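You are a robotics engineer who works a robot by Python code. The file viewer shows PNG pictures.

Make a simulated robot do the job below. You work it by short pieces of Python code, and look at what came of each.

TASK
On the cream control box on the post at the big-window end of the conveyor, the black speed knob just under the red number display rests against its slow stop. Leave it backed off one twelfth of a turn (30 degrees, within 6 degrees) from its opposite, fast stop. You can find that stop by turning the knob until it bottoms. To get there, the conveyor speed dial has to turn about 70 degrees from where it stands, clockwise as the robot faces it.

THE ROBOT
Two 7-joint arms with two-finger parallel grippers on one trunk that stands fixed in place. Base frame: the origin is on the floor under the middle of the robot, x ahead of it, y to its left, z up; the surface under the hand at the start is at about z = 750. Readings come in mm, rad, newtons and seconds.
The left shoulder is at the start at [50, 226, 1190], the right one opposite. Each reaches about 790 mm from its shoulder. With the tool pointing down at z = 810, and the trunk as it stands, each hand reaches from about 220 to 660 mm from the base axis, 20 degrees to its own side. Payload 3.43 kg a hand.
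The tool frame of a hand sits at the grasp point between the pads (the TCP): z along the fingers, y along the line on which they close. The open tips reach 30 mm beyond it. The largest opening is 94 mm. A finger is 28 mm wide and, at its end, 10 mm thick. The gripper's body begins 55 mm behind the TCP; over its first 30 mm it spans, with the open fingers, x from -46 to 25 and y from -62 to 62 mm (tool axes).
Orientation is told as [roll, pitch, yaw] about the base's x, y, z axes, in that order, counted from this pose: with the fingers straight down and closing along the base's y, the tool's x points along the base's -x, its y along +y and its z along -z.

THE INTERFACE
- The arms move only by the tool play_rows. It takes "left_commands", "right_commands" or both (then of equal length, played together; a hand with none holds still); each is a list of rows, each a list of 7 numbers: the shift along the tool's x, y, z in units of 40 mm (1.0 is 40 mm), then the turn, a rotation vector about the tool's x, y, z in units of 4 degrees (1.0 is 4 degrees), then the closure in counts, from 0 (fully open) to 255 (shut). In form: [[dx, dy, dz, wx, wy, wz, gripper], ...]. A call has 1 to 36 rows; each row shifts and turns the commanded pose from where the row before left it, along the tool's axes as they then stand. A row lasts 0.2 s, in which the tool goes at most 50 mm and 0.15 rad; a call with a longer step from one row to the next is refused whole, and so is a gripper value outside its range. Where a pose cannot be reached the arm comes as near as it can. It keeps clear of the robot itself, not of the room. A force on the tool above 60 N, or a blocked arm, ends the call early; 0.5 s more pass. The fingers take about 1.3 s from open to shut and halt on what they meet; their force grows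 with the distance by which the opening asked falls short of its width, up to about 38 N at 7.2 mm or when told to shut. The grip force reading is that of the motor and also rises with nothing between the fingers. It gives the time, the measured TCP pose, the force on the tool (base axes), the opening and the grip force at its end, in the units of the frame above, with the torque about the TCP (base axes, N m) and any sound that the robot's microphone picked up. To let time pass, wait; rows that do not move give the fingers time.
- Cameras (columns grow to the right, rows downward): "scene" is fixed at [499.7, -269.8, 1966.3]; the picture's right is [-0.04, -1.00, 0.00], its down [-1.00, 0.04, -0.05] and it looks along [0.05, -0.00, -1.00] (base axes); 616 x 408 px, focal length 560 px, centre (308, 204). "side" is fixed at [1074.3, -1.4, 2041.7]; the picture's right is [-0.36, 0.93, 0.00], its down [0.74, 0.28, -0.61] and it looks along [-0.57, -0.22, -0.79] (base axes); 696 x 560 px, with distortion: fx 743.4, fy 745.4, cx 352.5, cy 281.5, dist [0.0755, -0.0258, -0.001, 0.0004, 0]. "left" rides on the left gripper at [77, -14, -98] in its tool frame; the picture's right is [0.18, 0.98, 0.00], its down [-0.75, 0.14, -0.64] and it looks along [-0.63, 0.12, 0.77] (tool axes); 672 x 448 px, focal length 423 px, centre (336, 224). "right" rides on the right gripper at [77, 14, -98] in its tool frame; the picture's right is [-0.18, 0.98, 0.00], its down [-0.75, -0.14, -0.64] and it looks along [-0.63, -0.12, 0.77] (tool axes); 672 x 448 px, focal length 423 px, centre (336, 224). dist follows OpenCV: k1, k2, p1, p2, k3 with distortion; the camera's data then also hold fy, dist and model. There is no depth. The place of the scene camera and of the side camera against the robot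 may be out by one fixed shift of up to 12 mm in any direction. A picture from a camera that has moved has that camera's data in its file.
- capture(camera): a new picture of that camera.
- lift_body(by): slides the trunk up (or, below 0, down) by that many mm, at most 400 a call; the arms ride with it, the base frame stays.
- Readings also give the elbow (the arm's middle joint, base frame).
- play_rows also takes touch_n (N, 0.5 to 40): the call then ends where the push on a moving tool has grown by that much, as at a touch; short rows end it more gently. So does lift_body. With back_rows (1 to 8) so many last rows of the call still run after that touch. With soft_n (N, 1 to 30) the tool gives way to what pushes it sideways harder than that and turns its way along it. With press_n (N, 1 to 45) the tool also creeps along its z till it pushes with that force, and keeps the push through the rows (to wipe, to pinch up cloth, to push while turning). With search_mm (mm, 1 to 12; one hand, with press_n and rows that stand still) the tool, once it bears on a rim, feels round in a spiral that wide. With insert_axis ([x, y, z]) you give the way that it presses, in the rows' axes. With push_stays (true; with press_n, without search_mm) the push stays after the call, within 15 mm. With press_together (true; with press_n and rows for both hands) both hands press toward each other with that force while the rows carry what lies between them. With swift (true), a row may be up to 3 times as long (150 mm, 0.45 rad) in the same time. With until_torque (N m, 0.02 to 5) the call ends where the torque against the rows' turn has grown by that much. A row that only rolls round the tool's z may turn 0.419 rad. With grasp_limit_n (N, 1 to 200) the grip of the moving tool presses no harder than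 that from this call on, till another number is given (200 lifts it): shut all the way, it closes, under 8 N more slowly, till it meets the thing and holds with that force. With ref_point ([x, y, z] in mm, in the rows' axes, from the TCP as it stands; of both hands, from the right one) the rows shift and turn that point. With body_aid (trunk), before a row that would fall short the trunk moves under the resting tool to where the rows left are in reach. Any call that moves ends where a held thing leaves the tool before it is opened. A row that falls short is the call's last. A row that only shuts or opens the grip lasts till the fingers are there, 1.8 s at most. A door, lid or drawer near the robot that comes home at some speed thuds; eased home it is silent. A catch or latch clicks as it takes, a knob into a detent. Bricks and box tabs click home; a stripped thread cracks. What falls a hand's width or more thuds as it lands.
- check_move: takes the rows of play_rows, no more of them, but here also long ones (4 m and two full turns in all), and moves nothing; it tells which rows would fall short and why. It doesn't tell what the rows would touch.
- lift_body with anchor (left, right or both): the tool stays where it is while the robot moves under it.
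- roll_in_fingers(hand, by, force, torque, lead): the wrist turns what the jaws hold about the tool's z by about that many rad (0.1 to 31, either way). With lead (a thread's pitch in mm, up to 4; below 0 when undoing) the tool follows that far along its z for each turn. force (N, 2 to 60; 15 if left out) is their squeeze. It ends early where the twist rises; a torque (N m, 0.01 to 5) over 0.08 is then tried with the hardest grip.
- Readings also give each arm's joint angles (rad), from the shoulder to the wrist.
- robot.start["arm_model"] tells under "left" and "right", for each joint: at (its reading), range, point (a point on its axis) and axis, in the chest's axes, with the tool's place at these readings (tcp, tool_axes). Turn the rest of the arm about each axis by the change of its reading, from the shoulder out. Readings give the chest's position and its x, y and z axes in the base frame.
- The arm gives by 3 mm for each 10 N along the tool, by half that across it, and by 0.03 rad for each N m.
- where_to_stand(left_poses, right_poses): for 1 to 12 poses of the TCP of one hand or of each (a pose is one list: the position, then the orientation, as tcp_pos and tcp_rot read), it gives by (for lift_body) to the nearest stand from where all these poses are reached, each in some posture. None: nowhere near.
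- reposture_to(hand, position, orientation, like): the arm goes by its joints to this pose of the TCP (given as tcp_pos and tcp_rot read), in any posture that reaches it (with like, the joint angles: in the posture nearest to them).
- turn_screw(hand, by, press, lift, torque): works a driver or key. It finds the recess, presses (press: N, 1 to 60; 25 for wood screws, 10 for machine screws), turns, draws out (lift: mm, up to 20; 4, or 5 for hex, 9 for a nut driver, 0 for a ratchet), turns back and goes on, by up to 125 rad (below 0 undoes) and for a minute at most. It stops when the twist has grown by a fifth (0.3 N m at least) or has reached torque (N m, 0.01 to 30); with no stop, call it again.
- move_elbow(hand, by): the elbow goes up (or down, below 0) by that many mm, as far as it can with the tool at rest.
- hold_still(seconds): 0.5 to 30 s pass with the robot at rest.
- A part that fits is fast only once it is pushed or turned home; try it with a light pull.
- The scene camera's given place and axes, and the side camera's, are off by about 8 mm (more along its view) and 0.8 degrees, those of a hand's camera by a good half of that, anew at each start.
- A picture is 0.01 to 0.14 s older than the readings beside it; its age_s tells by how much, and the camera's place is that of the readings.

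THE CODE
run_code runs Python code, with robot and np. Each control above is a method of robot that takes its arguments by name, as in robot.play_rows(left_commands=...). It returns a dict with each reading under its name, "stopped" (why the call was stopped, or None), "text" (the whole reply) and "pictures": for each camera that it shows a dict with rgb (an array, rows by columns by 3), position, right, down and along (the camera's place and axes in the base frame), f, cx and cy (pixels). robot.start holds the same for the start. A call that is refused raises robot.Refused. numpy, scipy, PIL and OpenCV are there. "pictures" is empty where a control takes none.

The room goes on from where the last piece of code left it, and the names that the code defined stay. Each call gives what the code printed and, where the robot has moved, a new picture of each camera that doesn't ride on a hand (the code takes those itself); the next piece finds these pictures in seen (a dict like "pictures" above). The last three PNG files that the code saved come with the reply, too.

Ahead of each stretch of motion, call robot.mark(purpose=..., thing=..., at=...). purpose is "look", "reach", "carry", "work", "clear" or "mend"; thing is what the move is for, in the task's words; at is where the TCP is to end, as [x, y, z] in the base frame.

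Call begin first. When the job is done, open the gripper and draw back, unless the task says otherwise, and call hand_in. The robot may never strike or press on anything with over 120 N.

Request:
begin()

```text
The code runs in /workdir/runs/start0.
time: 0.0
left_tcp_pos: [343.9, -42.5, 1306.4]
left_tcp_rot: [0.001, 0.0, -0.001]
left_ft_force: [-0.7, 0.6, 0.0]
left_wrist_torque: [-0.01, 0.01, -0.04]
left_gripper_width: 93.9
left_grasp_force: 0.0
left_joint angles: [2.346, 0.066, -1.525, 1.283, -0.833, 1.848, -1.798]
left_elbow: [266.2, 225.3, 1402.3]
right_tcp_pos: [326.1, -463.4, 1276.2]
right_tcp_rot: [0.0, 0.001, -0.002]
right_ft_force: [0.2, 0.3, -0.6]
right_wrist_torque: [-0.02, 0.02, 0.0]
right_gripper_width: 93.9
right_grasp_force: 0.0
right_joint angles: [2.033, -0.141, 1.162, 1.539, 1.077, 2.011, 1.534]
right_elbow: [318.3, -201.9, 1332.2]
trunk travel left (down, up): [-217.0, 50.0]
chest position: [-0.9, 0.4, 1190.5]
chest axes: [[1.0, 0.0, 0.0], [0.0, 1.0, 0.0], [0.0, 0.0, 1.0]]
at 0 s; pictures: scene, side
```

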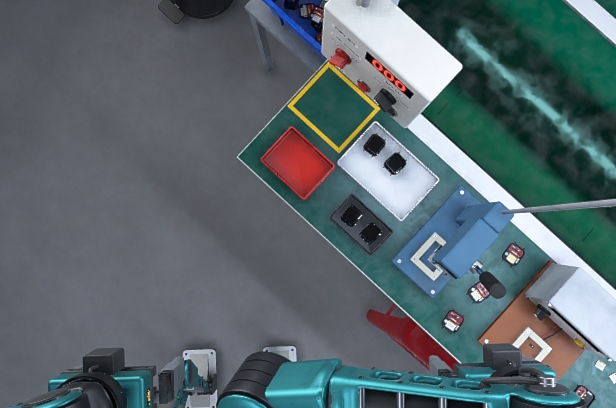

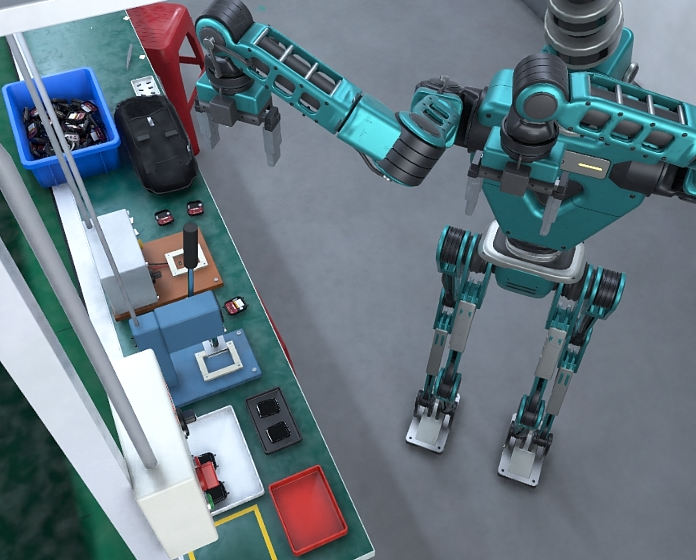

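```python
from PIL import Image
import cv2, json
print(robot.start.keys())
print(robot.start['text'])
P=robot.start['pictures']
for k,v in P.items():
    print(k,{a:b for a,b in v.items() if a!='rgb'})
def crop(im,box,s,name):
    I=Image.fromarray(np.asarray(im).astype(np.uint8)).crop(box)
    I=I.resize((I.width*s,I.height*s),Image.LANCZOS); I.save(name)
crop(P['scene']['rgb'],(300,0,480,150),6,'a.png')
crop(P['side']['rgb'],(110,330,290,560),5,'b.png')
l=robot.capture(camera='left'); r=robot.capture(camera='right')
Image.fromarray(np.vstack([l['pictures']['left']['rgb'],r['pictures']['right']['rgb']])).save('c.png')
print(robot.start['arm_model'])
```

```text
dict_keys(['stopped', 'text', 'time', 'left_tcp_pos', 'left_tcp_rot', 'left_ft_force', 'left_wrist_torque', 'left_gripper_width', 'left_grasp_force', 'left_joint angles', 'left_elbow', 'right_tcp_pos', 'right_tcp_rot', 'right_ft_force', 'right_wrist_torque', 'right_gripper_width', 'right_grasp_force', 'right_joint angles', 'right_elbow', 'trunk travel left (down, up)', 'chest position', 'chest axes', 'pictures', 'arm_model'])
time: 0.0
left_tcp_pos: [343.9, -42.5, 1306.4]
left_tcp_rot: [0.001, 0.0, -0.001]
left_ft_force: [-0.7, 0.6, 0.0]
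left_wrist_torque: [-0.01, 0.01, -0.04]
left_gripper_width: 93.9
left_grasp_force: 0.0
left_joint angles: [2.346, 0.066, -1.525, 1.283, -0.833, 1.848, -1.798]
left_elbow: [266.2, 225.3, 1402.3]
right_tcp_pos: [326.1, -463.4, 1276.2]
right_tcp_rot: [0.0, 0.001, -0.002]
right_ft_force: [0.2, 0.3, -0.6]
right_wrist_torque: [-0.02, 0.02, 0.0]
right_gripper_width: 93.9
right_grasp_force: 0.0
right_joint angles: [2.033, -0.141, 1.162, 1.539, 1.077, 2.011, 1.534]
right_elbow: [318.3, -201.9, 1332.2]
trunk travel left (down, up): [-217.0, 50.0]
chest position: [-0.9, 0.4, 1190.5]
chest axes: [[1.0, 0.0, 0.0], [0.0, 1.0, 0.0], [0.0, 0.0, 1.0]]
scene {'position': array([ 499.7, -269.8, 1966.3]), 'right': array([-0.0354, -0.9994,  0.    ]), 'down': array([-0.998 ,  0.0353, -0.0515]), 'along': array([ 0.0515, -0.0018, -0.9987]), 'f': 560.5, 'cx': 308.0, 'cy': 204.0, 'age_s': 0.093}
right {'position': array([ 247.1, -448.8, 1374.8]), 'right': array([ 0.1841,  0.9829, -0.0023]), 'down': array([ 0.7528, -0.1396,  0.6432]), 'along': array([ 0.6319, -0.1201, -0.7657]), 'f': 423.2, 'cx': 336.0, 'cy': 224.0, 'age_s': 0.088}
left {'position': array([ 266.5,  -57. , 1405.6]), 'right': array([-0.1855,  0.9827,  0.    ]), 'down': array([0.7531, 0.1422, 0.6424]), 'along': array([ 0.6313,  0.1191, -0.7663]), 'f': 423.2, 'cx': 336.0, 'cy': 224.0, 'age_s': 0.099}
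side {'position': array([ 1.0743e+03, -1.4000e+00,  2.0417e+03]), 'right': array([-0.3573,  0.934 ,  0.    ]), 'down': array([ 0.7381,  0.2824, -0.6127]), 'along': array([-0.5722, -0.2189, -0.7903]), 'f': 743.4, 'cx': 352.5, 'cy': 281.5, 'fy': 745.4, 'dist': array([ 0.0755, -0.0258, -0.001 ,  0.0004,  0.    ]), 'model': 'radial', 'age_s': 0.098}
{'left': {'at': [2.3459, 0.06597, -1.52472, 1.28299, -0.8327, 1.84778, -1.79751], 'range': [[-1.15192, 2.96706], [-0.40143, 2.56563], [-2.56563, 2.56563], [0.03491, 2.51327], [-2.86234, 2.86234], [-2.00713, 2.00713], [-3.00197, 3.00197]], 'point': [[50.0, 161.2, 0.0], [50.0, 225.6, 0.0], [115.0, 231.6, 63.6], [266.8, 225.7, 213.7], [300.8, 144.5, 252.4], [344.1, -42.9, 307.2], [344.1, -42.9, 252.2]], 'axis': [[0.0, -1.0, 0.0], [-0.6998, 0.0, 0.7144], [-0.7128, -0.0659, -0.6983], [0.7012, -0.046, -0.7115], [-0.2165, 0.937, -0.274], [0.9743, 0.2251, 0.0], [-0.0001, 0.0005, 1.0]], 'slides': [False, False, False, False, False, False, False], 'tcp': [344.1, -43.0, 117.2], 'tool_axes': [[-1.0, -0.0003, -0.0001], [-0.0003, 1.0, -0.0005], [0.0001, -0.0005, -1.0]]}, 'right': {'at': [2.03348, -0.14102, 1.16221, 1.53955, 1.07722, 2.00992, 1.53345], 'range': [[-1.15192, 2.96706], [-0.40143, 2.56563], [-2.56563, 2.56563], [0.03491, 2.51327], [-2.86234, 2.86234], [-2.00713, 2.00713], [-3.00197, 3.00197]], 'point': [[50.0, -161.2, 0.0], [50.0, -225.6, 0.0], [130.7, -212.8, 40.3], [317.9, -201.1, 142.5], [332.5, -282.7, 191.3], [325.6, -463.4, 276.6], [325.7, -463.5, 221.6]], 'axis': [[0.0, -1.0, 0.0], [0.4464, 0.0, -0.8948], [0.8859, 0.1406, 0.442], [0.4596, -0.3933, -0.7963], [-0.0341, -0.9038, 0.4267], [0.9993, -0.0375, 0.0004], [0.0004, -0.0016, -1.0]], 'slides': [False, False, False, False, False, False, False], 'tcp': [325.7, -463.7, 86.6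], 'tool_axes': [[-1.0, 0.0001, -0.0004], [0.0001, 1.0, -0.0016], [0.0004, -0.0016, -1.0]]}}
at 0 s; pictures: a.png, b.png, c.png
```

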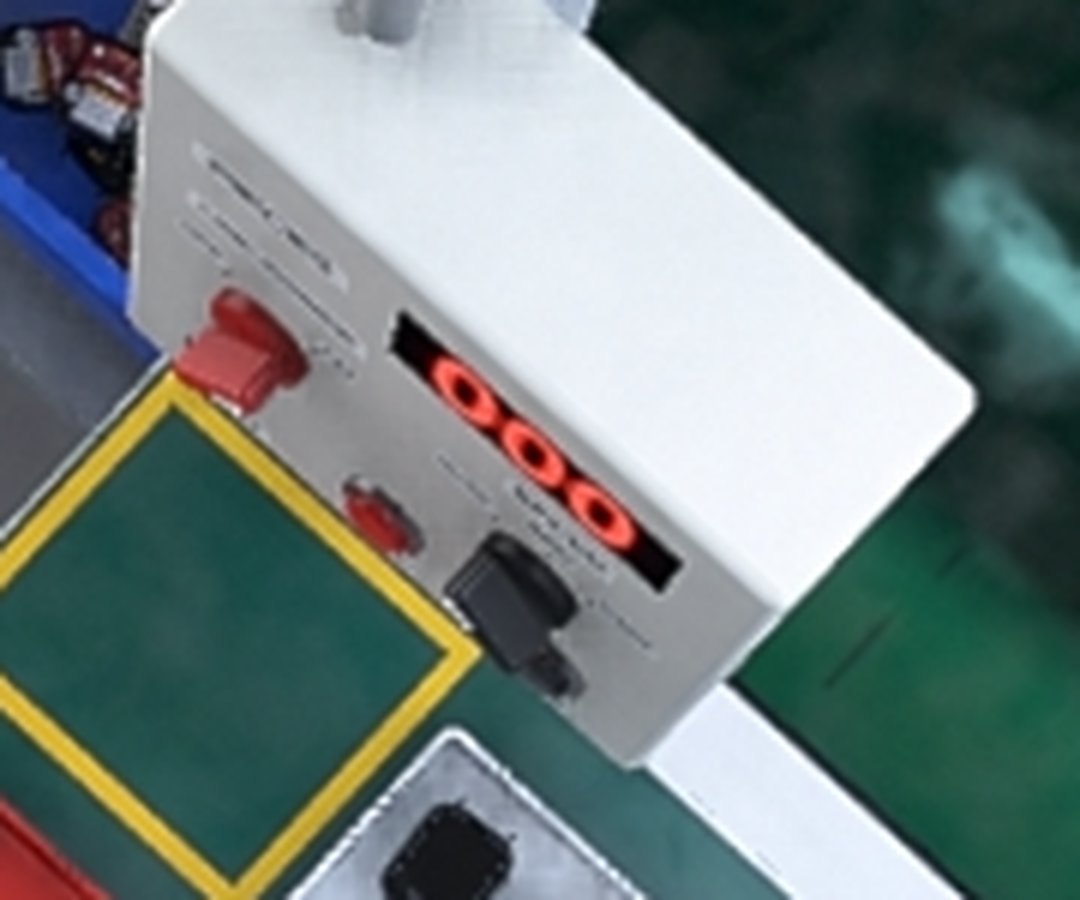

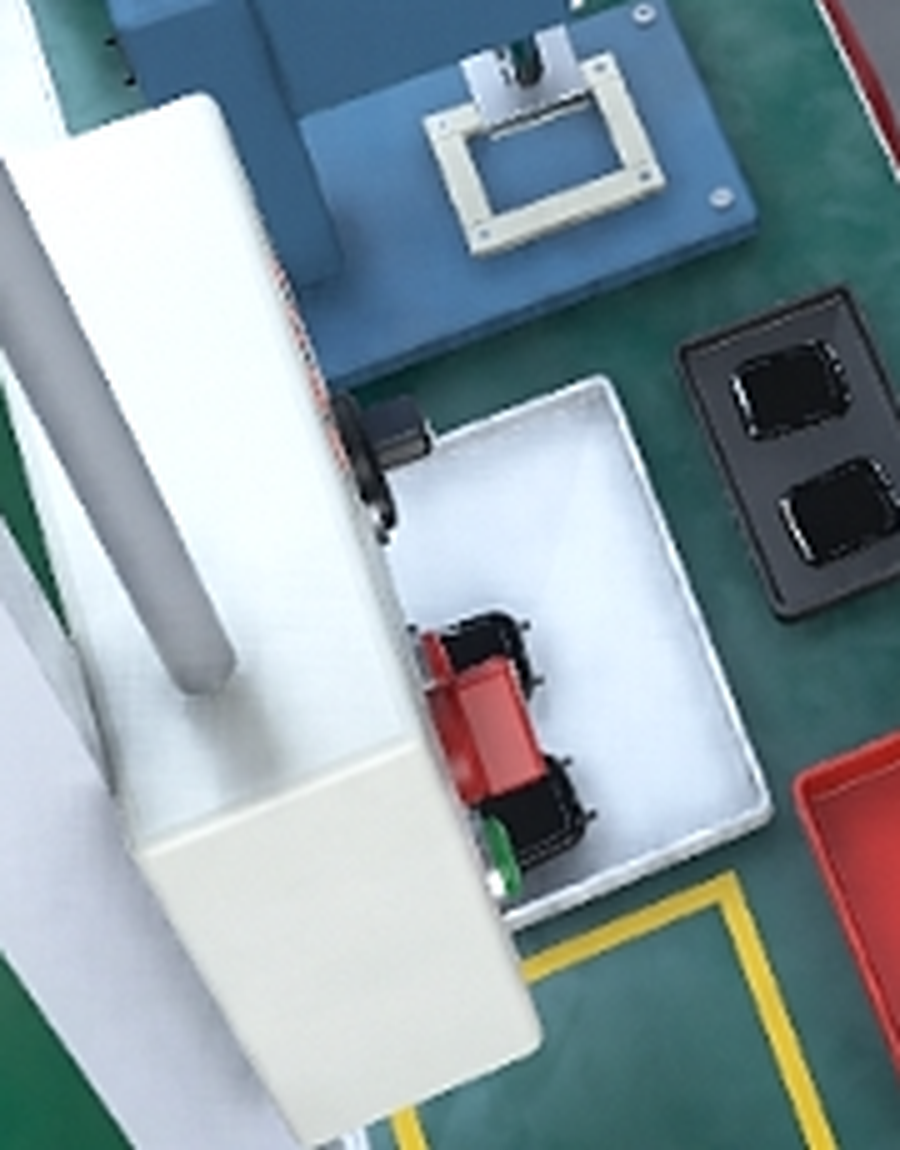

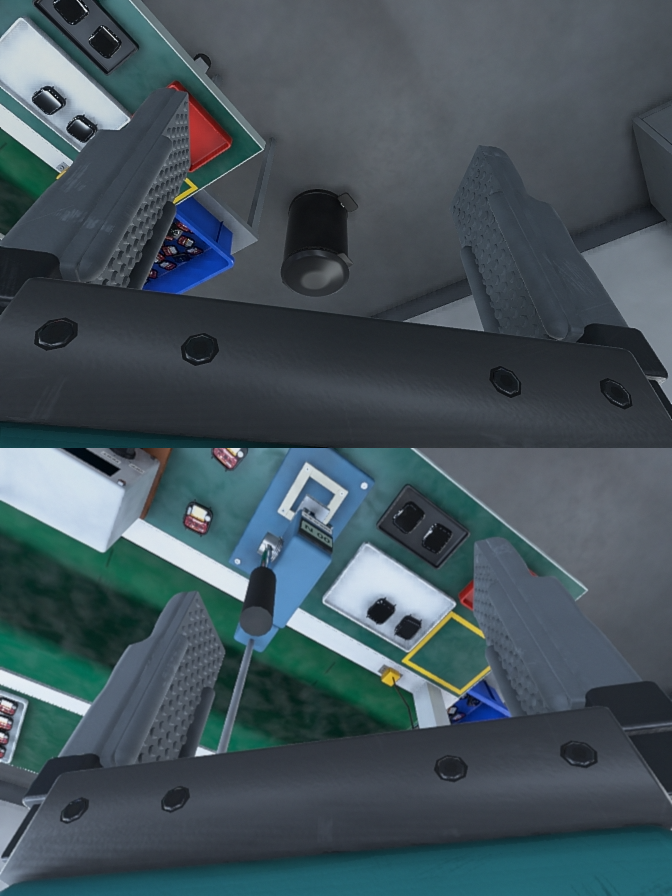

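```python
from scipy.spatial.transform import Rotation as Rot
np.set_printoptions(precision=3,suppress=True)
def ray(c,u,v):
    if 'dist' in c:
        K=np.array([[c['f'],0,c['cx']],[0,c.get('fy',c['f']),c['cy']],[0,0,1]])
        x,y=cv2.undistortPoints(np.array([[[u,v]]],float),K,np.array(c['dist']))[0,0]
    else: x,y=(u-c['cx'])/c['f'],(v-c['cy'])/c['f']
    d=np.array(c['along'])+x*np.array(c['right'])+y*np.array(c['down'])
    return np.array(c['position'],float),d/np.linalg.norm(d)
def tri(*rs):
    A=np.zeros((3,3));b=np.zeros(3)
    for o,d in rs:
        M=np.eye(3)-np.outer(d,d);A+=M;b+=M@o
    p=np.linalg.solve(A,b)
    return p,[round(float(np.linalg.norm(np.cross(p-o,d))),1) for o,d in rs]
def proj(c,p):
    q=np.array(p)-c['position']; z=q@c['along']
    return np.array([c['cx']+c['f']*(q@c['right'])/z,c['cy']+c.get('fy',c['f'])*(q@c['down'])/z])
S=P['scene'];D=P['side']
sc=lambda x,y:ray(S,300+x/6,y/6)
sd=lambda x,y:ray(D,110+x/5,330+y/5)
for n,a,b in [('TFR',(780,610),(210,97)),('TFL',(150,45),(415,745)),('BFL',(132,320),(542,1045)),('knob tipR',(512,672),(413,397)),('knob tipL',(447,592),(432,448)),('redR',(245,412),(503,657)),('redL',(175,362),(545,775)),('redbtn',(375,520),(435,660))]:
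    print(n,*tri(sc(*a),sd(*b)))
print('table corner',*tri(ray(S,238,157),ray(D,374,553),ray(P['left'],265,147),ray(P['right'],587,592-448)))
print('lever',*tri(ray(S,497,290),ray(D,190,228),ray(P['right'],256,620-448)))
print('blue top',*tri(ray(S,457,279),ray(D,212,292)))
```

```text
TFR [ 671.76  -440.569 1209.035] [2.2, 2.2]
TFL [ 809.509 -303.625 1206.527] [0.7, 0.7]
BFL [ 809.951 -303.2   1005.116] [2.2, 2.2]
knob tipR [ 683.901 -395.712 1094.878] [2.3, 2.3]
knob tipL [ 702.049 -377.465 1109.502] [2.6, 2.6]
redR [ 750.393 -328.138 1112.789] [1.4, 1.4]
redL [ 769.538 -310.342 1093.265] [2.7, 2.7]
redbtn [ 736.798 -366.862 1052.332] [1.5, 1.5]
table corner [ 667.379 -113.856  745.97 ] [9.3, 3.8, 7.9, 9.9]
lever [ 402.085 -543.886 1121.279] [6.0, 2.9, 8.1]
blue top [ 408.031 -530.133  964.467] [1.5, 1.5]
at 0 s; pictures: none, as the robot has not moved
```

```python
R0=np.diag([-1.,1,-1])
def rpy2R(r): return Rot.from_euler('xyz',r).as_matrix()@R0
def R2rpy(R): return Rot.from_matrix(R@R0.T).as_euler('xyz')
def toolR(n,roll):
    z=np.array(n,float);z/=np.linalg.norm(z)
    x=np.array([0,0,-1.]);x-=z*(x@z);x/=np.linalg.norm(x)
    return np.column_stack([x,np.cross(z,x),z])@Rot.from_rotvec([0,0,np.radians(roll)]).as_matrix()
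def rows_from(poses,grips):
    out=[]
    for (p0,Ra),(p1,Rb),g in zip(poses[:-1],poses[1:],grips):
        out.append(list(Ra.T@(p1-p0)/40)+list(np.degrees(Rot.from_matrix(Ra.T@Rb).as_rotvec())/4)+[float(g)])
    return out
def path(p0,Ra,p1,Rb,N,ease=True):
    rv=Rot.from_matrix(Ra.T@Rb).as_rotvec()
    ts=np.linspace(0,1,N+1)
    if ease: ts=0.5*ts+0.5*(3*ts**2-2*ts**3)
    return [(np.array(p0)+(np.array(p1)-p0)*t,Ra@Rot.from_rotvec(rv*t).as_matrix()) for t in ts]
def pose(r): return np.array(r['right_tcp_pos'],float),rpy2R(r['right_tcp_rot'])
n=np.array([0.705,-0.709,0]);n/=np.linalg.norm(n)
K=np.array([693,-386.6,1102.])
p0,Ra=pose(robot.start)
pre=K-70*n
Rg=toolR(n,-50)
print(np.degrees(Rot.from_matrix(Ra.T@Rg).magnitude()), np.degrees(Rot.from_matrix(Ra.T@toolR(n,130)).magnitude()))
pp=path(p0,Ra,pre,Rg,22)
full=pp+path(pre,Rg,K-10*n,Rg,2)[1:]+path(K-10*n,Rg,K-10*n,toolR(n,58),8)[1:]
print(robot.check_move(right_commands=rows_from(full,[0]*99))['text'])
```

```text
90.1456169291657 176.52848730238026
right hand would fall short: row 12, 13, 14, 15, 16, 17, 18, 19, 20, 21, 22, 23, 24, 25, 26, 27, 28, 29, 30, 31, 32 (row 12: the arm would meet the robot's body; short by 19.0 mm and 0.07 rad; another posture of the arm reaches the last pose; with body_aid the robot looks for a place from which the rows are in reach)
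at 0 s; pictures: scene, side
```

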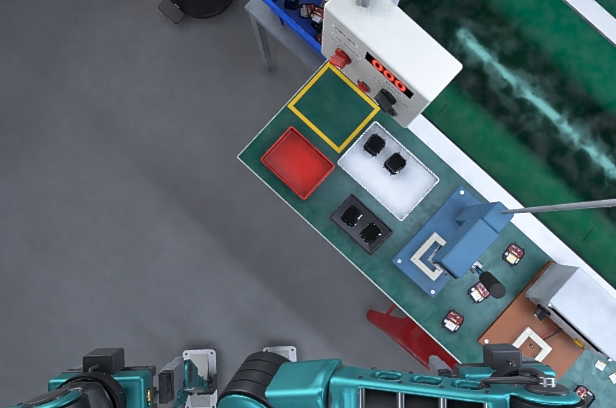

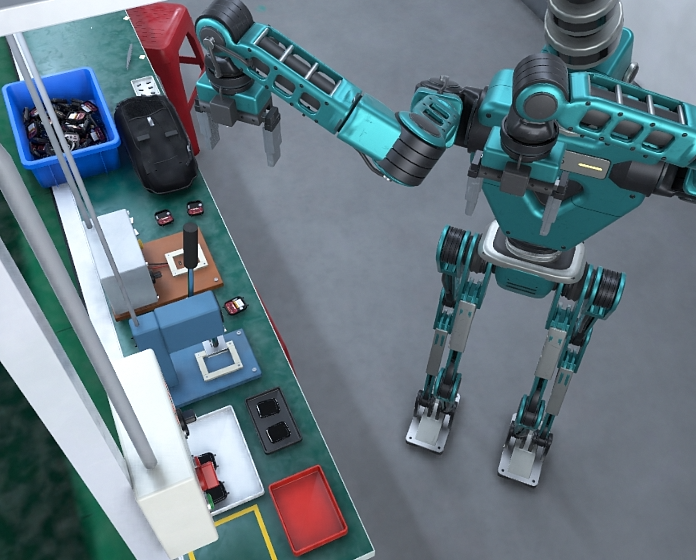

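```python
from scipy.optimize import least_squares
M=robot.start['arm_model']['right']
chest=np.array(robot.start['chest position'])
q0=np.array(M['at']);lo,hi=np.array(M['range']).T
def fk(q,M=M):
    R=np.eye(3);t=np.zeros(3);pts=[]
    for i in range(7):
        p=np.array(M['point'][i]);a=np.array(M['axis'][i]);a/=np.linalg.norm(a)
        pts.append(R@p+t+chest)
        Ri=Rot.from_rotvec(a*(q[i]-M['at'][i])).as_matrix()
        t=t+R@(p-Ri@p);R=R@Ri
    return R@np.array(M['tcp'])+t+chest,R@np.array(M['tool_axes']).T,pts
def ik(p,R,qs,w=0.3):
    def f(q):
        a,b,_=fk(q)
        return np.r_[a-p,200*Rot.from_matrix(R.T@b).as_rotvec(),w*(q-qs)]
    s=least_squares(f,np.clip(qs,lo+1e-3,hi-1e-3),bounds=(lo,hi))
    return s.x,np.linalg.norm(s.fun[:6])
q=q0.copy()
for i,(p,R) in enumerate(full):
    q,e=ik(p,R,q,2);print(i,q,round(e,1),fk(q)[2][3].round())
rng=np.random.default_rng(0)
print()
for k in range(25):
    q,e=ik(pre,Rg,rng.uniform(lo,hi))
    if e<1: print(q,fk(q)[2][3].round())
```

```text
0 [ 2.035 -0.142  1.169  1.536  1.077  2.007  1.541] 0.0 [ 317. -201. 1333.]
1 [ 2.019 -0.171  1.168  1.565  1.113  1.979  1.557] 0.0 [ 318. -192. 1329.]
2 [ 1.998 -0.206  1.167  1.599  1.157  1.943  1.577] 0.0 [ 320. -181. 1322.]
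3 [ 1.973 -0.247  1.165  1.637  1.207  1.9    1.599] 0.0 [ 321. -169. 1315.]
4 [ 1.943 -0.294  1.164  1.679  1.263  1.849  1.623] 0.0 [ 322. -155. 1306.]
5 [ 1.909 -0.344  1.162  1.722  1.325  1.791  1.649] 0.0 [ 322. -140. 1295.]
6 [ 1.869 -0.398  1.16   1.766  1.39   1.726  1.677] 0.0 [ 321. -124. 1282.]
7 [ 1.713 -0.401  1.018  1.808  1.546  1.768  1.699] 0.0 [ 331. -122. 1242.]
8 [ 1.572 -0.401  0.898  1.846  1.689  1.787  1.747] 0.0 [ 335. -121. 1203.]
9 [ 1.443 -0.401  0.796  1.878  1.817  1.777  1.814] 0.0 [ 334. -120. 1168.]
10 [ 1.323 -0.401  0.707  1.902  1.929  1.742  1.891] 0.0 [ 329. -119. 1135.]
11 [ 1.212 -0.401  0.629  1.917  2.023  1.682  1.974] 0.0 [ 321. -117. 1106.]
12 [ 1.109 -0.401  0.562  1.921  2.096  1.6    2.058] 0.0 [ 311. -116. 1079.]
13 [ 1.018 -0.401  0.505  1.913  2.146  1.501  2.141] 0.0 [ 299. -115. 1056.]
14 [ 0.937 -0.401  0.459  1.893  2.174  1.388  2.222] 0.0 [ 288. -115. 1037.]
15 [ 0.87  -0.401  0.424  1.861  2.181  1.268  2.302] 0.0 [ 277. -114. 1022.]
16 [ 0.815 -0.398  0.395  1.818  2.169  1.149  2.385] 0.0 [ 268. -115. 1010.]
17 [ 0.771 -0.388  0.369  1.767  2.139  1.038  2.475] 0.0 [ 260. -117. 1000.]
18 [ 0.738 -0.374  0.347  1.709  2.093  0.939  2.574] 0.0 [ 255. -121.  992.]
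19 [ 0.715 -0.357  0.327  1.648  2.031  0.854  2.681] 0.0 [ 251. -125.  986.]
20 [ 0.7   -0.337  0.307  1.587  1.957  0.788  2.795] 0.0 [ 250. -131.  982.]
21 [ 0.691 -0.314  0.287  1.527  1.879  0.741  2.91 ] 0.0 [ 249. -137.  979.]
22 [ 0.699 -0.328  0.312  1.475  1.775  0.675  3.002] 0.0 [ 250. -133.  981.]
23 [ 0.832 -0.396  0.55   1.364  1.634  0.502  3.002] 0.5 [ 271. -118. 1012.]
24 [ 0.938 -0.373  0.687  1.254  1.575  0.417  3.002] 3.8 [ 290. -126. 1033.]
25 [ 0.956 -0.401  0.745  1.289  1.68   0.374  3.002] 10.4 [ 290. -119. 1038.]
26 [ 0.953 -0.401  0.76   1.327  1.894  0.353  3.002] 19.4 [ 290. -119. 1037.]
27 [ 0.96  -0.401  0.807  1.347  2.142  0.302  3.002] 29.4 [ 291. -120. 1038.]
28 [ 0.986 -0.401  0.889  1.326  2.399  0.206  3.002] 37.8 [ 294. -121. 1043.]
29 [ 1.036 -0.401  1.     1.247  2.637  0.058  3.002] 42.1 [ 301. -122. 1054.]
30 [ 1.317 -0.401  1.434  0.937  2.862 -0.347  2.698] 38.6 [ 328. -125. 1121.]
31 [ 1.318 -0.401  1.436  0.936  2.862 -0.347  2.922] 38.6 [ 328. -125. 1121.]
32 [ 1.37  -0.401  1.517  0.912  2.862 -0.378  3.002] 39.0 [ 331. -125. 1134.]

[ 0.729 -0.401  0.412  1.475 -1.435 -0.595 -0.162] [ 251. -114.  992.]
[ 0.729 -0.401  0.412  1.475 -1.435 -0.595 -0.162] [ 251. -114.  992.]
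[ 1.801  0.554 -2.234  1.474 -2.862  1.57  -1.939] [ 311. -372. 1239.]
[ 1.801  0.554 -2.234  1.474 -2.862  1.57  -1.939] [ 311. -372. 1239.]
[ 1.801  0.554 -2.234  1.474 -2.862  1.57  -1.939] [ 311. -372. 1239.]
[ 1.056  0.607 -1.068  1.474 -0.43  -1.52   0.564] [ 280. -384. 1071.]
[ 0.688  0.165 -0.268  1.475 -0.962 -1.146  0.114] [ 255. -270.  971.]
[ 1.97   0.389 -2.566  1.474  0.518 -1.48   1.415] [ 318. -330. 1286.]
[ 0.699 -0.329  0.314  1.475  1.773  0.674  3.002] [ 250. -133.  981.]
[ 0.727  0.274 -0.406  1.475 -0.864 -1.24   0.192] [ 259. -300.  983.]
at 0 s; pictures: none, as the robot has not moved
```

```python
for roll,qs in [(130,[0.69,0.165,-0.27,1.475,2.18,1.146,0.114]),(-50,[0.69,0.165,-0.27,1.475,-0.96,-1.146,0.114])]:
    Rg=toolR(n,roll)
    qg,e=ik(pre,Rg,np.array(qs));print(roll,qg,e)
    pp=[]
    for t in np.linspace(0,1,13):
        p,R,pts=fk(q0+(qg-q0)*t);pp.append((p,R))
        print(round(t,2),p.round(),R[:,2],'elb',pts[3].round(),'wr',pts[5].round(),'depth',round((p-K)@n))
    pp[0]=(p0,Ra);pp[-1]=(pre,Rg)
    pp=[(p,Rot.from_matrix(R).as_matrix()) for p,R in pp]
    full=pp+path(pre,Rg,K-10*n,Rg,2)[1:]+path(K-10*n,Rg,K-10*n,toolR(n,roll+108),8)[1:]
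    print(robot.check_move(right_commands=rows_from(full,[0]*99))['text'])
Rg=toolR(n,130)
full=path(p0,Ra,pre,Rg,26)+path(pre,Rg,K-10*n,Rg,2)[1:]+path(K-10*n,Rg,K-10*n,toolR(n,238),8)[1:]
print(robot.check_move(right_commands=rows_from(full,[0]*99))['text'])
q=q0.copy()
for i,(p,R) in enumerate(full):
    q,e=ik(p,R,q,2);print(i,q,round(e,1),fk(q)[2][3].round(),R[:,2])
```

```text
130 [ 0.688  0.166 -0.269  1.475  2.18   1.147  0.114] 9.843724485029146e-07
0.0 [ 325. -463. 1277.] [ 0.    -0.002 -1.   ] elb [ 317. -201. 1333.] wr [ 325. -463. 1467.] depth -205
0.08 [ 332. -489. 1276.] [-0.023 -0.177 -0.984] elb [ 331. -207. 1304.] wr [ 336. -455. 1463.] depth -182
0.17 [ 341. -511. 1281.] [-0.054 -0.353 -0.934] elb [ 342. -214. 1274.] wr [ 352. -444. 1458.] depth -160
0.25 [ 355. -527. 1288.] [-0.082 -0.521 -0.85 ] elb [ 349. -220. 1243.] wr [ 370. -428. 1450.] depth -138
0.33 [ 374. -538. 1298.] [-0.096 -0.673 -0.734] elb [ 353. -226. 1210.] wr [ 392. -410. 1437.] depth -118
0.42 [ 400. -540. 1306.] [-0.087 -0.8   -0.594] elb [ 353. -232. 1178.] wr [ 416. -388. 1419.] depth -98
0.5 [ 432. -535. 1311.] [-0.047 -0.896 -0.442] elb [ 350. -238. 1145.] wr [ 441. -364. 1395.] depth -79
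0.58 [ 470. -521. 1308.] [ 0.026 -0.957 -0.29 ] elb [ 343. -243. 1112.] wr [ 465. -339. 1363.] depth -62
0.67 [ 512. -498. 1295.] [ 0.132 -0.979 -0.154] elb [ 332. -249. 1081.] wr [ 487. -312. 1324.] depth -49
0.75 [ 554. -467. 1268.] [ 0.265 -0.963 -0.047] elb [ 318. -254. 1050.] wr [ 504. -284. 1277.] depth -41
0.83 [ 593. -429. 1227.] [ 0.414 -0.91   0.018] elb [ 300. -260. 1022.] wr [ 514. -256. 1224.] depth -40
0.92 [ 625. -385. 1171.] [ 0.566 -0.824  0.035] elb [ 279. -265.  995.] wr [ 517. -229. 1165.] depth -49
1.0 [ 644. -337. 1102.] [ 0.705 -0.709 -0.   ] elb [ 255. -270.  971.] wr [ 510. -202. 1102.] depth -70
every row is in reach
-50 [ 0.688  0.167 -0.269  1.475 -0.961 -1.147  0.114] 9.307976640723432e-07
0.0 [ 325. -463. 1277.] [ 0.    -0.002 -1.   ] elb [ 317. -201. 1333.] wr [ 325. -463. 1467.] depth -205
0.08 [ 282. -518. 1292.] [-0.287 -0.327 -0.9  ] elb [ 331. -207. 1304.] wr [ 336. -455. 1463.] depth -197
0.17 [ 246. -550. 1342.] [-0.556 -0.562 -0.612] elb [ 342. -214. 1274.] wr [ 352. -444. 1458.] depth -199
0.25 [ 235. -556. 1414.] [-0.715 -0.673 -0.192] elb [ 349. -220. 1243.] wr [ 370. -428. 1450.] depth -203
0.33 [ 259. -535. 1488.] [-0.701 -0.662  0.265] elb [ 353. -226. 1210.] wr [ 392. -410. 1437.] depth -200
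0.42 [ 320. -495. 1544.] [-0.509 -0.56   0.653] elb [ 353. -232. 1178.] wr [ 416. -388. 1419.] depth -187
0.5 [ 406. -444. 1564.] [-0.183 -0.421  0.889] elb [ 350. -238. 1145.] wr [ 441. -364. 1395.] depth -161
0.58 [ 502. -395. 1541.] [ 0.196 -0.299  0.934] elb [ 343. -243. 1112.] wr [ 465. -339. 1363.] depth -128
0.67 [ 589. -357. 1477.] [ 0.539 -0.24   0.807] elb [ 332. -249. 1081.] wr [ 487. -312. 1324.] depth -94
0.75 [ 651. -335. 1386.] [ 0.776 -0.267  0.571] elb [ 318. -254. 1050.] wr [ 504. -284. 1277.] depth -66
0.83 [ 680. -327. 1283.] [ 0.873 -0.375  0.31 ] elb [ 300. -260. 1022.] wr [ 514. -256. 1224.] depth -51
0.92 [ 676. -331. 1185.] [ 0.837 -0.537  0.104] elb [ 279. -265.  995.] wr [ 517. -229. 1165.] depth -52
1.0 [ 644. -337. 1102.] [ 0.705 -0.709  0.   ] elb [ 255. -270.  971.] wr [ 510. -202. 1102.] depth -70
every row is in reach
right hand would fall short: row 18, 19, 20, 21, 22, 23, 24, 25, 26, 27, 28, 29, 30, 31, 32, 33, 34, 35, 36 (row 18: joint 5 at its end (1 is at the shoulder); short by 9.0 mm and 0.07 rad; another posture of the arm reaches the last pose; with body_aid the robot looks for a place from which the rows are in reach)
0 [ 2.035 -0.142  1.169  1.536  1.077  2.007  1.541] 0.0 [ 317. -201. 1333.] [-0.001  0.    -1.   ]
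1 [ 2.052 -0.145  1.204  1.54   1.101  2.007  1.613] 0.0 [ 315. -200. 1337.] [ 0.034  0.031 -0.999]
2 [ 2.068 -0.147  1.239  1.547  1.135  2.007  1.695] 0.0 [ 313. -199. 1341.] [ 0.078  0.065 -0.995]
3 [ 2.08  -0.15   1.273  1.56   1.182  2.007  1.783] 0.0 [ 311. -199. 1343.] [ 0.13   0.101 -0.986]
4 [ 2.085 -0.153  1.302  1.58   1.242  2.007  1.876] 0.0 [ 310. -198. 1344.] [ 0.19   0.136 -0.972]
5 [ 2.085 -0.159  1.329  1.608  1.315  2.005  1.972] 0.0 [ 311. -196. 1344.] [ 0.257  0.169 -0.951]
6 [ 2.084 -0.168  1.359  1.644  1.395  1.993  2.072] 0.0 [ 311. -194. 1343.] [ 0.331  0.198 -0.923]
7 [ 2.083 -0.183  1.395  1.687  1.481  1.971  2.173] 0.0 [ 311. -189. 1342.] [ 0.409  0.219 -0.886]
8 [ 2.081 -0.203  1.435  1.738  1.574  1.937  2.273] 0.0 [ 311. -183. 1340.] [ 0.49   0.232 -0.841]
9 [ 2.079 -0.229  1.48   1.795  1.674  1.893  2.37 ] 0.0 [ 311. -176. 1338.] [ 0.571  0.233 -0.787]
10 [ 2.075 -0.26   1.531  1.854  1.781  1.838  2.462] 0.0 [ 310. -167. 1336.] [ 0.65   0.223 -0.727]
11 [ 2.071 -0.295  1.588  1.914  1.897  1.773  2.55 ] 0.0 [ 309. -156. 1332.] [ 0.724  0.201 -0.66 ]
12 [ 2.065 -0.336  1.65   1.971  2.022  1.698  2.633] 0.0 [ 308. -144. 1328.] [ 0.791  0.166 -0.589]
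13 [ 2.058 -0.38   1.719  2.021  2.158  1.612  2.71 ] 0.0 [ 306. -131. 1323.] [ 0.849  0.119 -0.515]
14 [ 2.15  -0.401  1.894  2.061  2.253  1.442  2.716] 0.0 [ 293. -124. 1342.] [ 0.895  0.061 -0.441]
15 [ 2.233 -0.401  2.071  2.086  2.382  1.281  2.692] 0.0 [ 281. -123. 1359.] [ 0.929 -0.005 -0.369]
16 [ 2.271 -0.401  2.211  2.094  2.553  1.158  2.664] 0.0 [ 275. -121. 1366.] [ 0.95  -0.079 -0.301]
17 [ 2.286 -0.401  2.332  2.084  2.75   1.059  2.623] 0.0 [ 274. -120. 1367.] [ 0.959 -0.156 -0.238]
18 [ 2.283 -0.401  2.395  2.046  2.862  0.977  2.643] 9.6 [ 274. -119. 1366.] [ 0.955 -0.236 -0.182]
19 [ 2.275 -0.401  2.406  1.989  2.862  0.893  2.75 ] 29.4 [ 276. -119. 1364.] [ 0.94  -0.314 -0.134]
20 [ 2.263 -0.401  2.414  1.927  2.862  0.8    2.858] 47.4 [ 278. -119. 1361.] [ 0.916 -0.39  -0.094]
21 [ 2.246 -0.401  2.42   1.858  2.862  0.697  2.968] 63.2 [ 281. -119. 1357.] [ 0.885 -0.461 -0.062]
22 [ 2.255 -0.401  2.448  1.806  2.862  0.584  3.002] 77.8 [ 279. -118. 1358.] [ 0.849 -0.526 -0.038]
23 [ 2.268 -0.378  2.488  1.757  2.862  0.497  3.002] 93.1 [ 279. -124. 1362.] [ 0.812 -0.584 -0.021]
24 [ 2.276 -0.332  2.531  1.703  2.862  0.436  3.002] 107.3 [ 281. -137. 1366.] [ 0.773 -0.634 -0.01 ]
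25 [ 2.277 -0.291  2.566  1.655  2.862  0.387  3.002] 119.8 [ 284. -148. 1368.] [ 0.737 -0.676 -0.003]
26 [ 2.259 -0.278  2.566  1.615  2.862  0.358  3.002] 130.6 [ 288. -152. 1365.] [ 0.705 -0.709  0.   ]
27 [ 2.205 -0.203  2.566  1.488  2.862  0.31   3.002] 125.1 [ 300. -174. 1355.] [ 0.705 -0.709  0.   ]
28 [ 2.143 -0.131  2.566  1.344  2.862  0.256  3.002] 119.7 [ 313. -196. 1340.] [ 0.705 -0.709  0.   ]
29 [ 2.149 -0.092  2.566  1.395  2.862  0.411  3.002] 130.8 [ 312. -208. 1342.] [ 0.705 -0.709  0.   ]
30 [ 2.155 -0.038  2.566  1.463  2.862  0.62   3.002] 152.0 [ 312. -225. 1344.] [ 0.705 -0.709  0.   ]
31 [2.161 0.018 2.566 1.536 2.862 0.831 3.002] 183.3 [ 311. -241. 1346.] [ 0.705 -0.709  0.   ]
32 [2.173 0.066 2.566 1.609 2.862 1.012 3.002] 222.1 [ 308. -256. 1348.] [ 0.705 -0.709  0.   ]
33 [2.195 0.106 2.566 1.682 2.862 1.156 3.002] 264.5 [ 303. -268. 1353.] [ 0.705 -0.709  0.   ]
34 [2.229 0.142 2.566 1.756 2.862 1.262 3.002] 305.6 [ 296. -279. 1360.] [ 0.705 -0.709  0.   ]
35 [2.286 0.179 2.566 1.84  2.862 1.324 3.002] 341.0 [ 284. -290. 1373.] [ 0.705 -0.709  0.   ]
36 [2.967 1.515 2.566 2.186 2.241 1.237 3.002] 294.6 [  67. -529. 1194.] [ 0.705 -0.709  0.   ]
at 0 s; pictures: scene, side
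```

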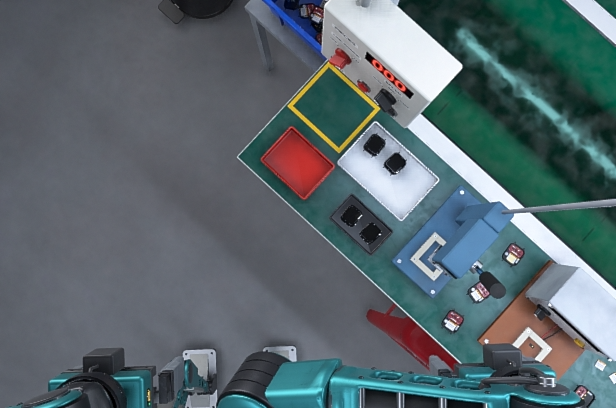

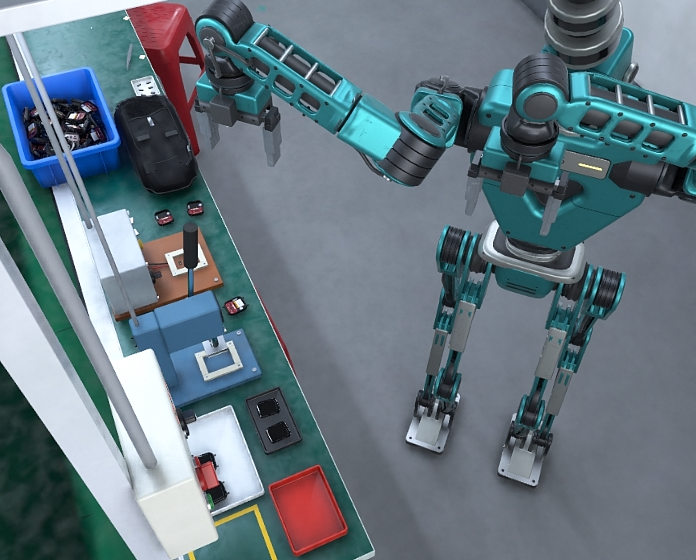

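```python
print('rod',*tri(ray(S,505,211),ray(D,137,325),ray(P['right'],250,642-448)))
Rg=toolR(n,130)
qg,e=ik(pre,Rg,np.array([0.69,0.165,-0.27,1.475,2.18,1.146,0.114]))
def mk(b,N=28):
    ts=np.linspace(0,1,N+1);ts=0.6*ts+0.4*(3*ts**2-2*ts**3)
    pp=[]
    for t in ts:
        p,R,_=fk(q0+(qg-q0)*t)
        pp.append((b*p+(1-b)*(p0+(pre-p0)*t),Rot.from_matrix(R).as_matrix()))
    pp[0]=(p0,Ra);pp[-1]=(pre,Rg)
    return pp
for b in (0,0.3,0.6):
    pp=mk(b)
    rr=np.array(rows_from(pp,[0]*99))
    print(b,np.linalg.norm(rr[:,:3],axis=1).max()*40,np.radians(np.linalg.norm(rr[:,3:6],axis=1).max()*4))
    full=pp+path(pre,Rg,K-10*n,Rg,2)[1:]+path(K-10*n,Rg,K-10*n,toolR(n,238),6)[1:]
    print(robot.check_move(right_commands=rows_from(full,[0]*99))['text'])
    q=q0.copy()
    for i,(p,R) in enumerate(pp):
        q,e=ik(p,R,q,2)
        if i%4==0: print(i,q,round(e,1),p.round(),fk(q)[2][3].round(),fk(q)[2][5].round())
```

```text
rod [ 522.693 -613.597  967.999] [8.7, 2.4, 8.9]
0 16.42693932870501 0.1504905295635713
right hand would fall short: row 11, 12, 13, 14, 15, 16, 17, 18, 19, 20, 21, 22, 23, 24, 25, 26, 27, 28, 29, 30, 31, 32, 33, 34, 35, 36 (row 11: the arm would meet the robot's body; short by 5.0 mm and 0.035 rad; another posture of the arm reaches the last pose; with body_aid the robot looks for a place from which the rows are in reach)
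0 [ 2.035 -0.142  1.169  1.536  1.077  2.007  1.541] 0.0 [ 326. -463. 1276.] [ 317. -201. 1333.] [ 326. -463. 1466.]
4 [ 1.907 -0.297  1.135  1.608  1.128  1.837  1.51 ] 0.0 [ 360. -450. 1257.] [ 326. -154. 1296.] [ 366. -406. 1442.]
8 [ 1.588 -0.401  0.894  1.639  1.257  1.736  1.413] 0.0 [ 406. -432. 1233.] [ 335. -121. 1208.] [ 421. -332. 1394.]
12 [ 1.224 -0.401  0.575  1.601  1.367  1.637  1.279] 0.0 [ 458. -411. 1204.] [ 322. -117. 1110.] [ 474. -260. 1318.]
16 [ 0.977 -0.401  0.405  1.528  1.354  1.407  1.086] 0.0 [ 512. -389. 1174.] [ 294. -114. 1047.] [ 507. -207. 1229.]
20 [ 0.806 -0.378  0.314  1.484  1.364  1.128  0.785] 0.0 [ 564. -369. 1146.] [ 268. -119. 1007.] [ 514. -186. 1155.]
24 [ 0.717 -0.356  0.299  1.479  1.488  0.846  0.365] 0.0 [ 609. -351. 1121.] [ 252. -125.  987.] [ 510. -189. 1114.]
28 [ 0.703 -0.34   0.328  1.475  1.764  0.662 -0.143] 0.0 [ 644. -337. 1102.] [ 250. -130.  983.] [ 510. -202. 1102.]
0.3 19.16483128804156 0.1504905295635713
right hand would fall short: row 14, 15, 16, 17, 18, 19, 20, 21, 22, 23, 24, 25, 26, 27, 28, 29, 30, 31, 32, 33, 34, 35, 36 (row 14: the arm would meet the other arm; short by 14.0 mm and 0.122 rad; another posture of the arm reaches the last pose; with body_aid the robot looks for a place from which the rows are in reach)
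0 [ 2.035 -0.142  1.169  1.536  1.077  2.007  1.541] 0.0 [ 326. -463. 1276.] [ 317. -201. 1333.] [ 326. -463. 1466.]
4 [ 1.928 -0.256  1.133  1.589  1.12   1.832  1.482] 0.0 [ 353. -464. 1263.] [ 326. -166. 1303.] [ 359. -420. 1448.]
8 [ 1.76  -0.397  1.077  1.622  1.132  1.594  1.389] 0.0 [ 391. -460. 1249.] [ 329. -124. 1254.] [ 406. -361. 1411.]
12 [ 1.379 -0.401  0.739  1.611  1.283  1.503  1.186] 0.0 [ 440. -450. 1235.] [ 332. -119. 1151.] [ 457. -298. 1348.]
16 [ 1.107 -0.401  0.541  1.564  1.324  1.292  0.964] 0.0 [ 500. -429. 1214.] [ 310. -116. 1079.] [ 494. -247. 1269.]
20 [ 0.915 -0.401  0.441  1.516  1.351  1.024  0.676] 0.0 [ 561. -398. 1183.] [ 284. -114. 1032.] [ 511. -215. 1192.]
24 [ 0.792 -0.401  0.409  1.488  1.464  0.765  0.295] 0.0 [ 611. -365. 1141.] [ 263. -114. 1005.] [ 512. -203. 1135.]
28 [ 0.728 -0.401  0.412  1.475  1.706  0.595 -0.162] 0.0 [ 644. -337. 1102.] [ 251. -114.  992.] [ 510. -202. 1102.]
0.6 23.743542600648496 0.1504905295635713
right hand would fall short: row 17, 18, 19, 20, 21, 22, 23, 24, 25, 26, 27, 28, 29, 30, 31, 32, 33, 34, 35, 36 (row 17: the arm would meet the other arm; short by 18.0 mm and 0.14 rad; another posture of the arm reaches the last pose; with body_aid the robot looks for a place from which the rows are in reach)
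0 [ 2.035 -0.142  1.169  1.536  1.077  2.007  1.541] 0.0 [ 326. -463. 1276.] [ 317. -201. 1333.] [ 326. -463. 1466.]
4 [ 1.95  -0.214  1.132  1.567  1.112  1.826  1.456] 0.0 [ 345. -477. 1269.] [ 325. -178. 1310.] [ 351. -434. 1454.]
8 [ 1.811 -0.315  1.077  1.59   1.127  1.583  1.325] 0.0 [ 375. -489. 1266.] [ 333. -148. 1270.] [ 391. -390. 1427.]
12 [ 1.589 -0.401  0.956  1.589  1.15   1.337  1.133] 0.0 [ 423. -489. 1265.] [ 335. -122. 1207.] [ 439. -337. 1379.]
16 [ 1.278 -0.401  0.709  1.562  1.264  1.161  0.865] 0.0 [ 487. -468. 1254.] [ 326. -119. 1123.] [ 482. -286. 1309.]
20 [ 1.038 -0.401  0.555  1.522  1.353  0.939  0.568] 0.0 [ 558. -428. 1219.] [ 302. -116. 1061.] [ 508. -245. 1228.]
24 [ 0.855 -0.401  0.463  1.49   1.493  0.733  0.218] 0.0 [ 614. -379. 1162.] [ 275. -115. 1018.] [ 514. -217. 1155.]
28 [ 0.728 -0.401  0.412  1.475  1.706  0.595 -0.162] 0.0 [ 644. -337. 1102.] [ 251. -114.  992.] [ 510. -202. 1102.]
at 0 s; pictures: scene, side
```

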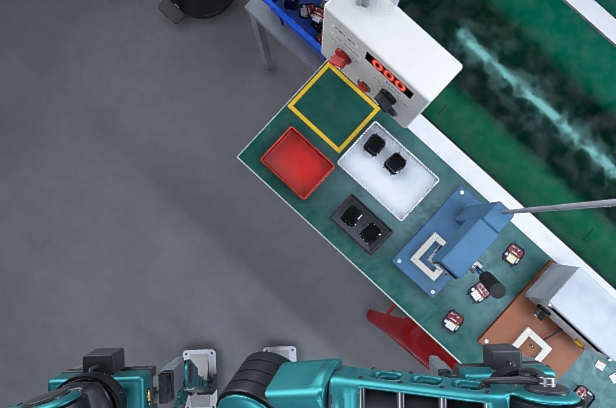

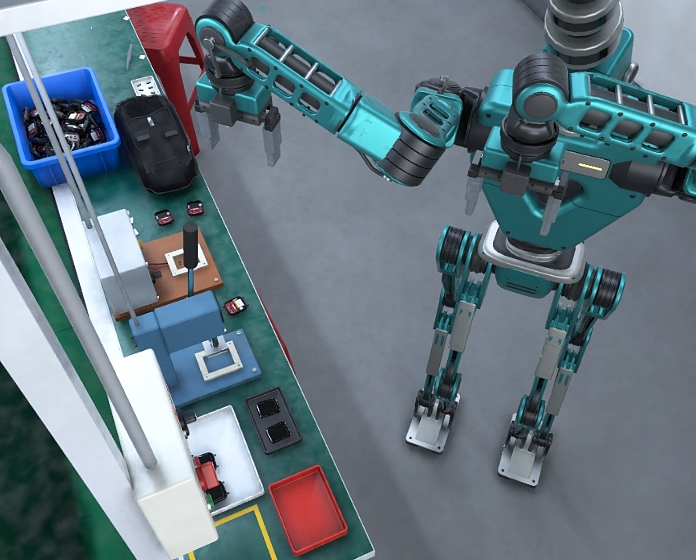

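```python
pp=mk(1,30)
grips=np.minimum(np.linspace(8,240,30),120)
rr=rows_from(pp,grips)
print(np.radians(np.linalg.norm(np.array(rr)[:,3:6],axis=1).max()*4))
body=np.array([[x,y,z] for x in(-14,14) for y in(-40,40) for z in(30,)]+[[x,y,z] for x in(-46,25) for y in(-62,62) for z in(-55,-85)]+[[100,14,-85]])
W=np.array([p+body@R.T for p,R in pp]).reshape(-1,3)
print('rod',np.linalg.norm(W[:,:2]-[523,-614],axis=1).min(),'lever',np.linalg.norm(W-[402,-544,1121],axis=1).min(),'depth',((W-K)@n).max(),'knob',np.linalg.norm(W-K,axis=1).min())
full=pp+path(pre,Rg,K-10*n,Rg,2)[1:]+path(K-10*n,Rg,K-10*n,toolR(n,240),4)[1:]
print(robot.check_move(right_commands=rows_from(full,[120]*99))['text'])
```

```text
0.14045437149212917
rod 60.59996718856781 lever 134.4844678140127 depth 5.917569214158417 knob 25.830602752164346
every row is in reach
at 0 s; pictures: scene, side
```

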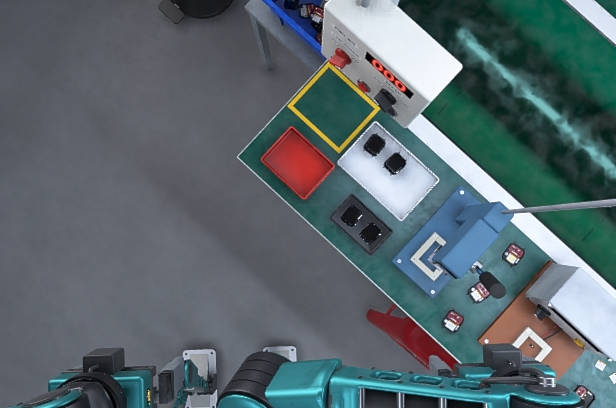

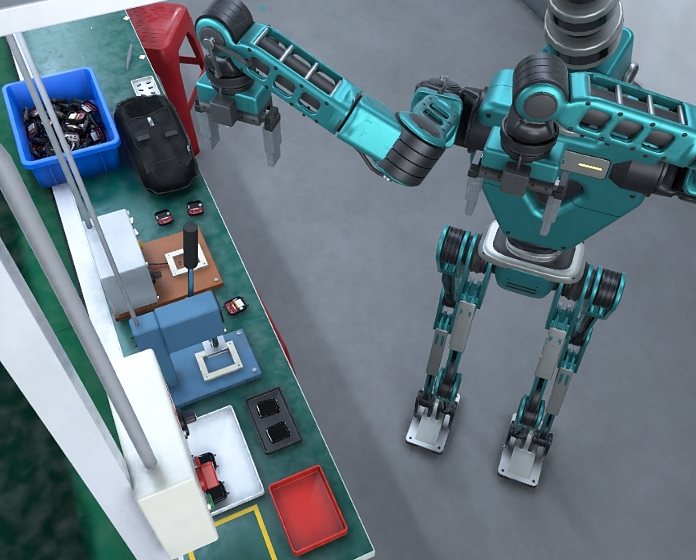

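```python
pp=mk(1,30)
pp2=[]
for p,R in pp:
    d=(p-K)@n
    d2=-70-8*np.log1p(np.exp((-70-d)/8))
    pp2.append((p+(d2-d)*n,R))
pp2[0]=(p0,Ra)
pre=pp2[-1][0]
W=np.array([p+body@R.T for p,R in pp2]).reshape(-1,3)
print('rod',np.linalg.norm(W[:,:2]-[523,-614],axis=1).min(),'depth',((W-K)@n).max(),'knob',np.linalg.norm(W-K,axis=1).min())
full=pp2+path(pre,Rg,K-10*n,Rg,2)[1:]+path(K-10*n,Rg,K-10*n,toolR(n,240),4)[1:]
t=robot.check_move(right_commands=rows_from(full,[120]*99))['text'];print(t)
if t.startswith('every row'):
    robot.mark(purpose='reach',thing='black speed knob',at=[float(x) for x in pre])
    r=robot.play_rows(right_commands=rows_from(pp2,grips));print(r['text'])
    c1=robot.capture(camera='right')['pictures']['right'];r1=r
    crop(c1['rgb'],(0,0,672,448),2,'a.png')
```

```text
rod 68.14296766667316 depth -21.74693966985128 knob 39.5805455840194
every row is in reach
time: 6.5
left_tcp_pos: [343.9, -42.5, 1306.4]
left_tcp_rot: [0.001, 0.0, -0.001]
left_ft_force: [-0.8, -0.1, 0.6]
left_wrist_torque: [0.01, -0.02, -0.04]
left_gripper_width: 93.9
left_grasp_force: 0.1
left_joint angles: [2.346, 0.066, -1.525, 1.283, -0.833, 1.848, -1.798]
left_elbow: [266.2, 225.3, 1402.3]
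right_tcp_pos: [639.4, -332.9, 1101.7]
right_tcp_rot: [1.572, 0.696, -2.359]
right_ft_force: [0.3, -0.3, 0.7]
right_wrist_torque: [-0.03, 0.0, 0.01]
right_gripper_width: 50.1
right_grasp_force: 0.1
right_joint angles: [0.649, -0.188, 0.122, 1.497, 1.895, 0.834, -0.087]
right_elbow: [246.4, -168.3, 964.2]
right joints allow a turn about the tool's z of: [1.745, -3.665]
trunk travel left (down, up): [-217.0, 50.0]
chest position: [-0.9, 0.4, 1190.5]
chest axes: [[1.0, 0.0, 0.0], [0.0, 1.0, 0.0], [0.0, 0.0, 1.0]]
at 6 s; pictures: scene, side, a.png
```

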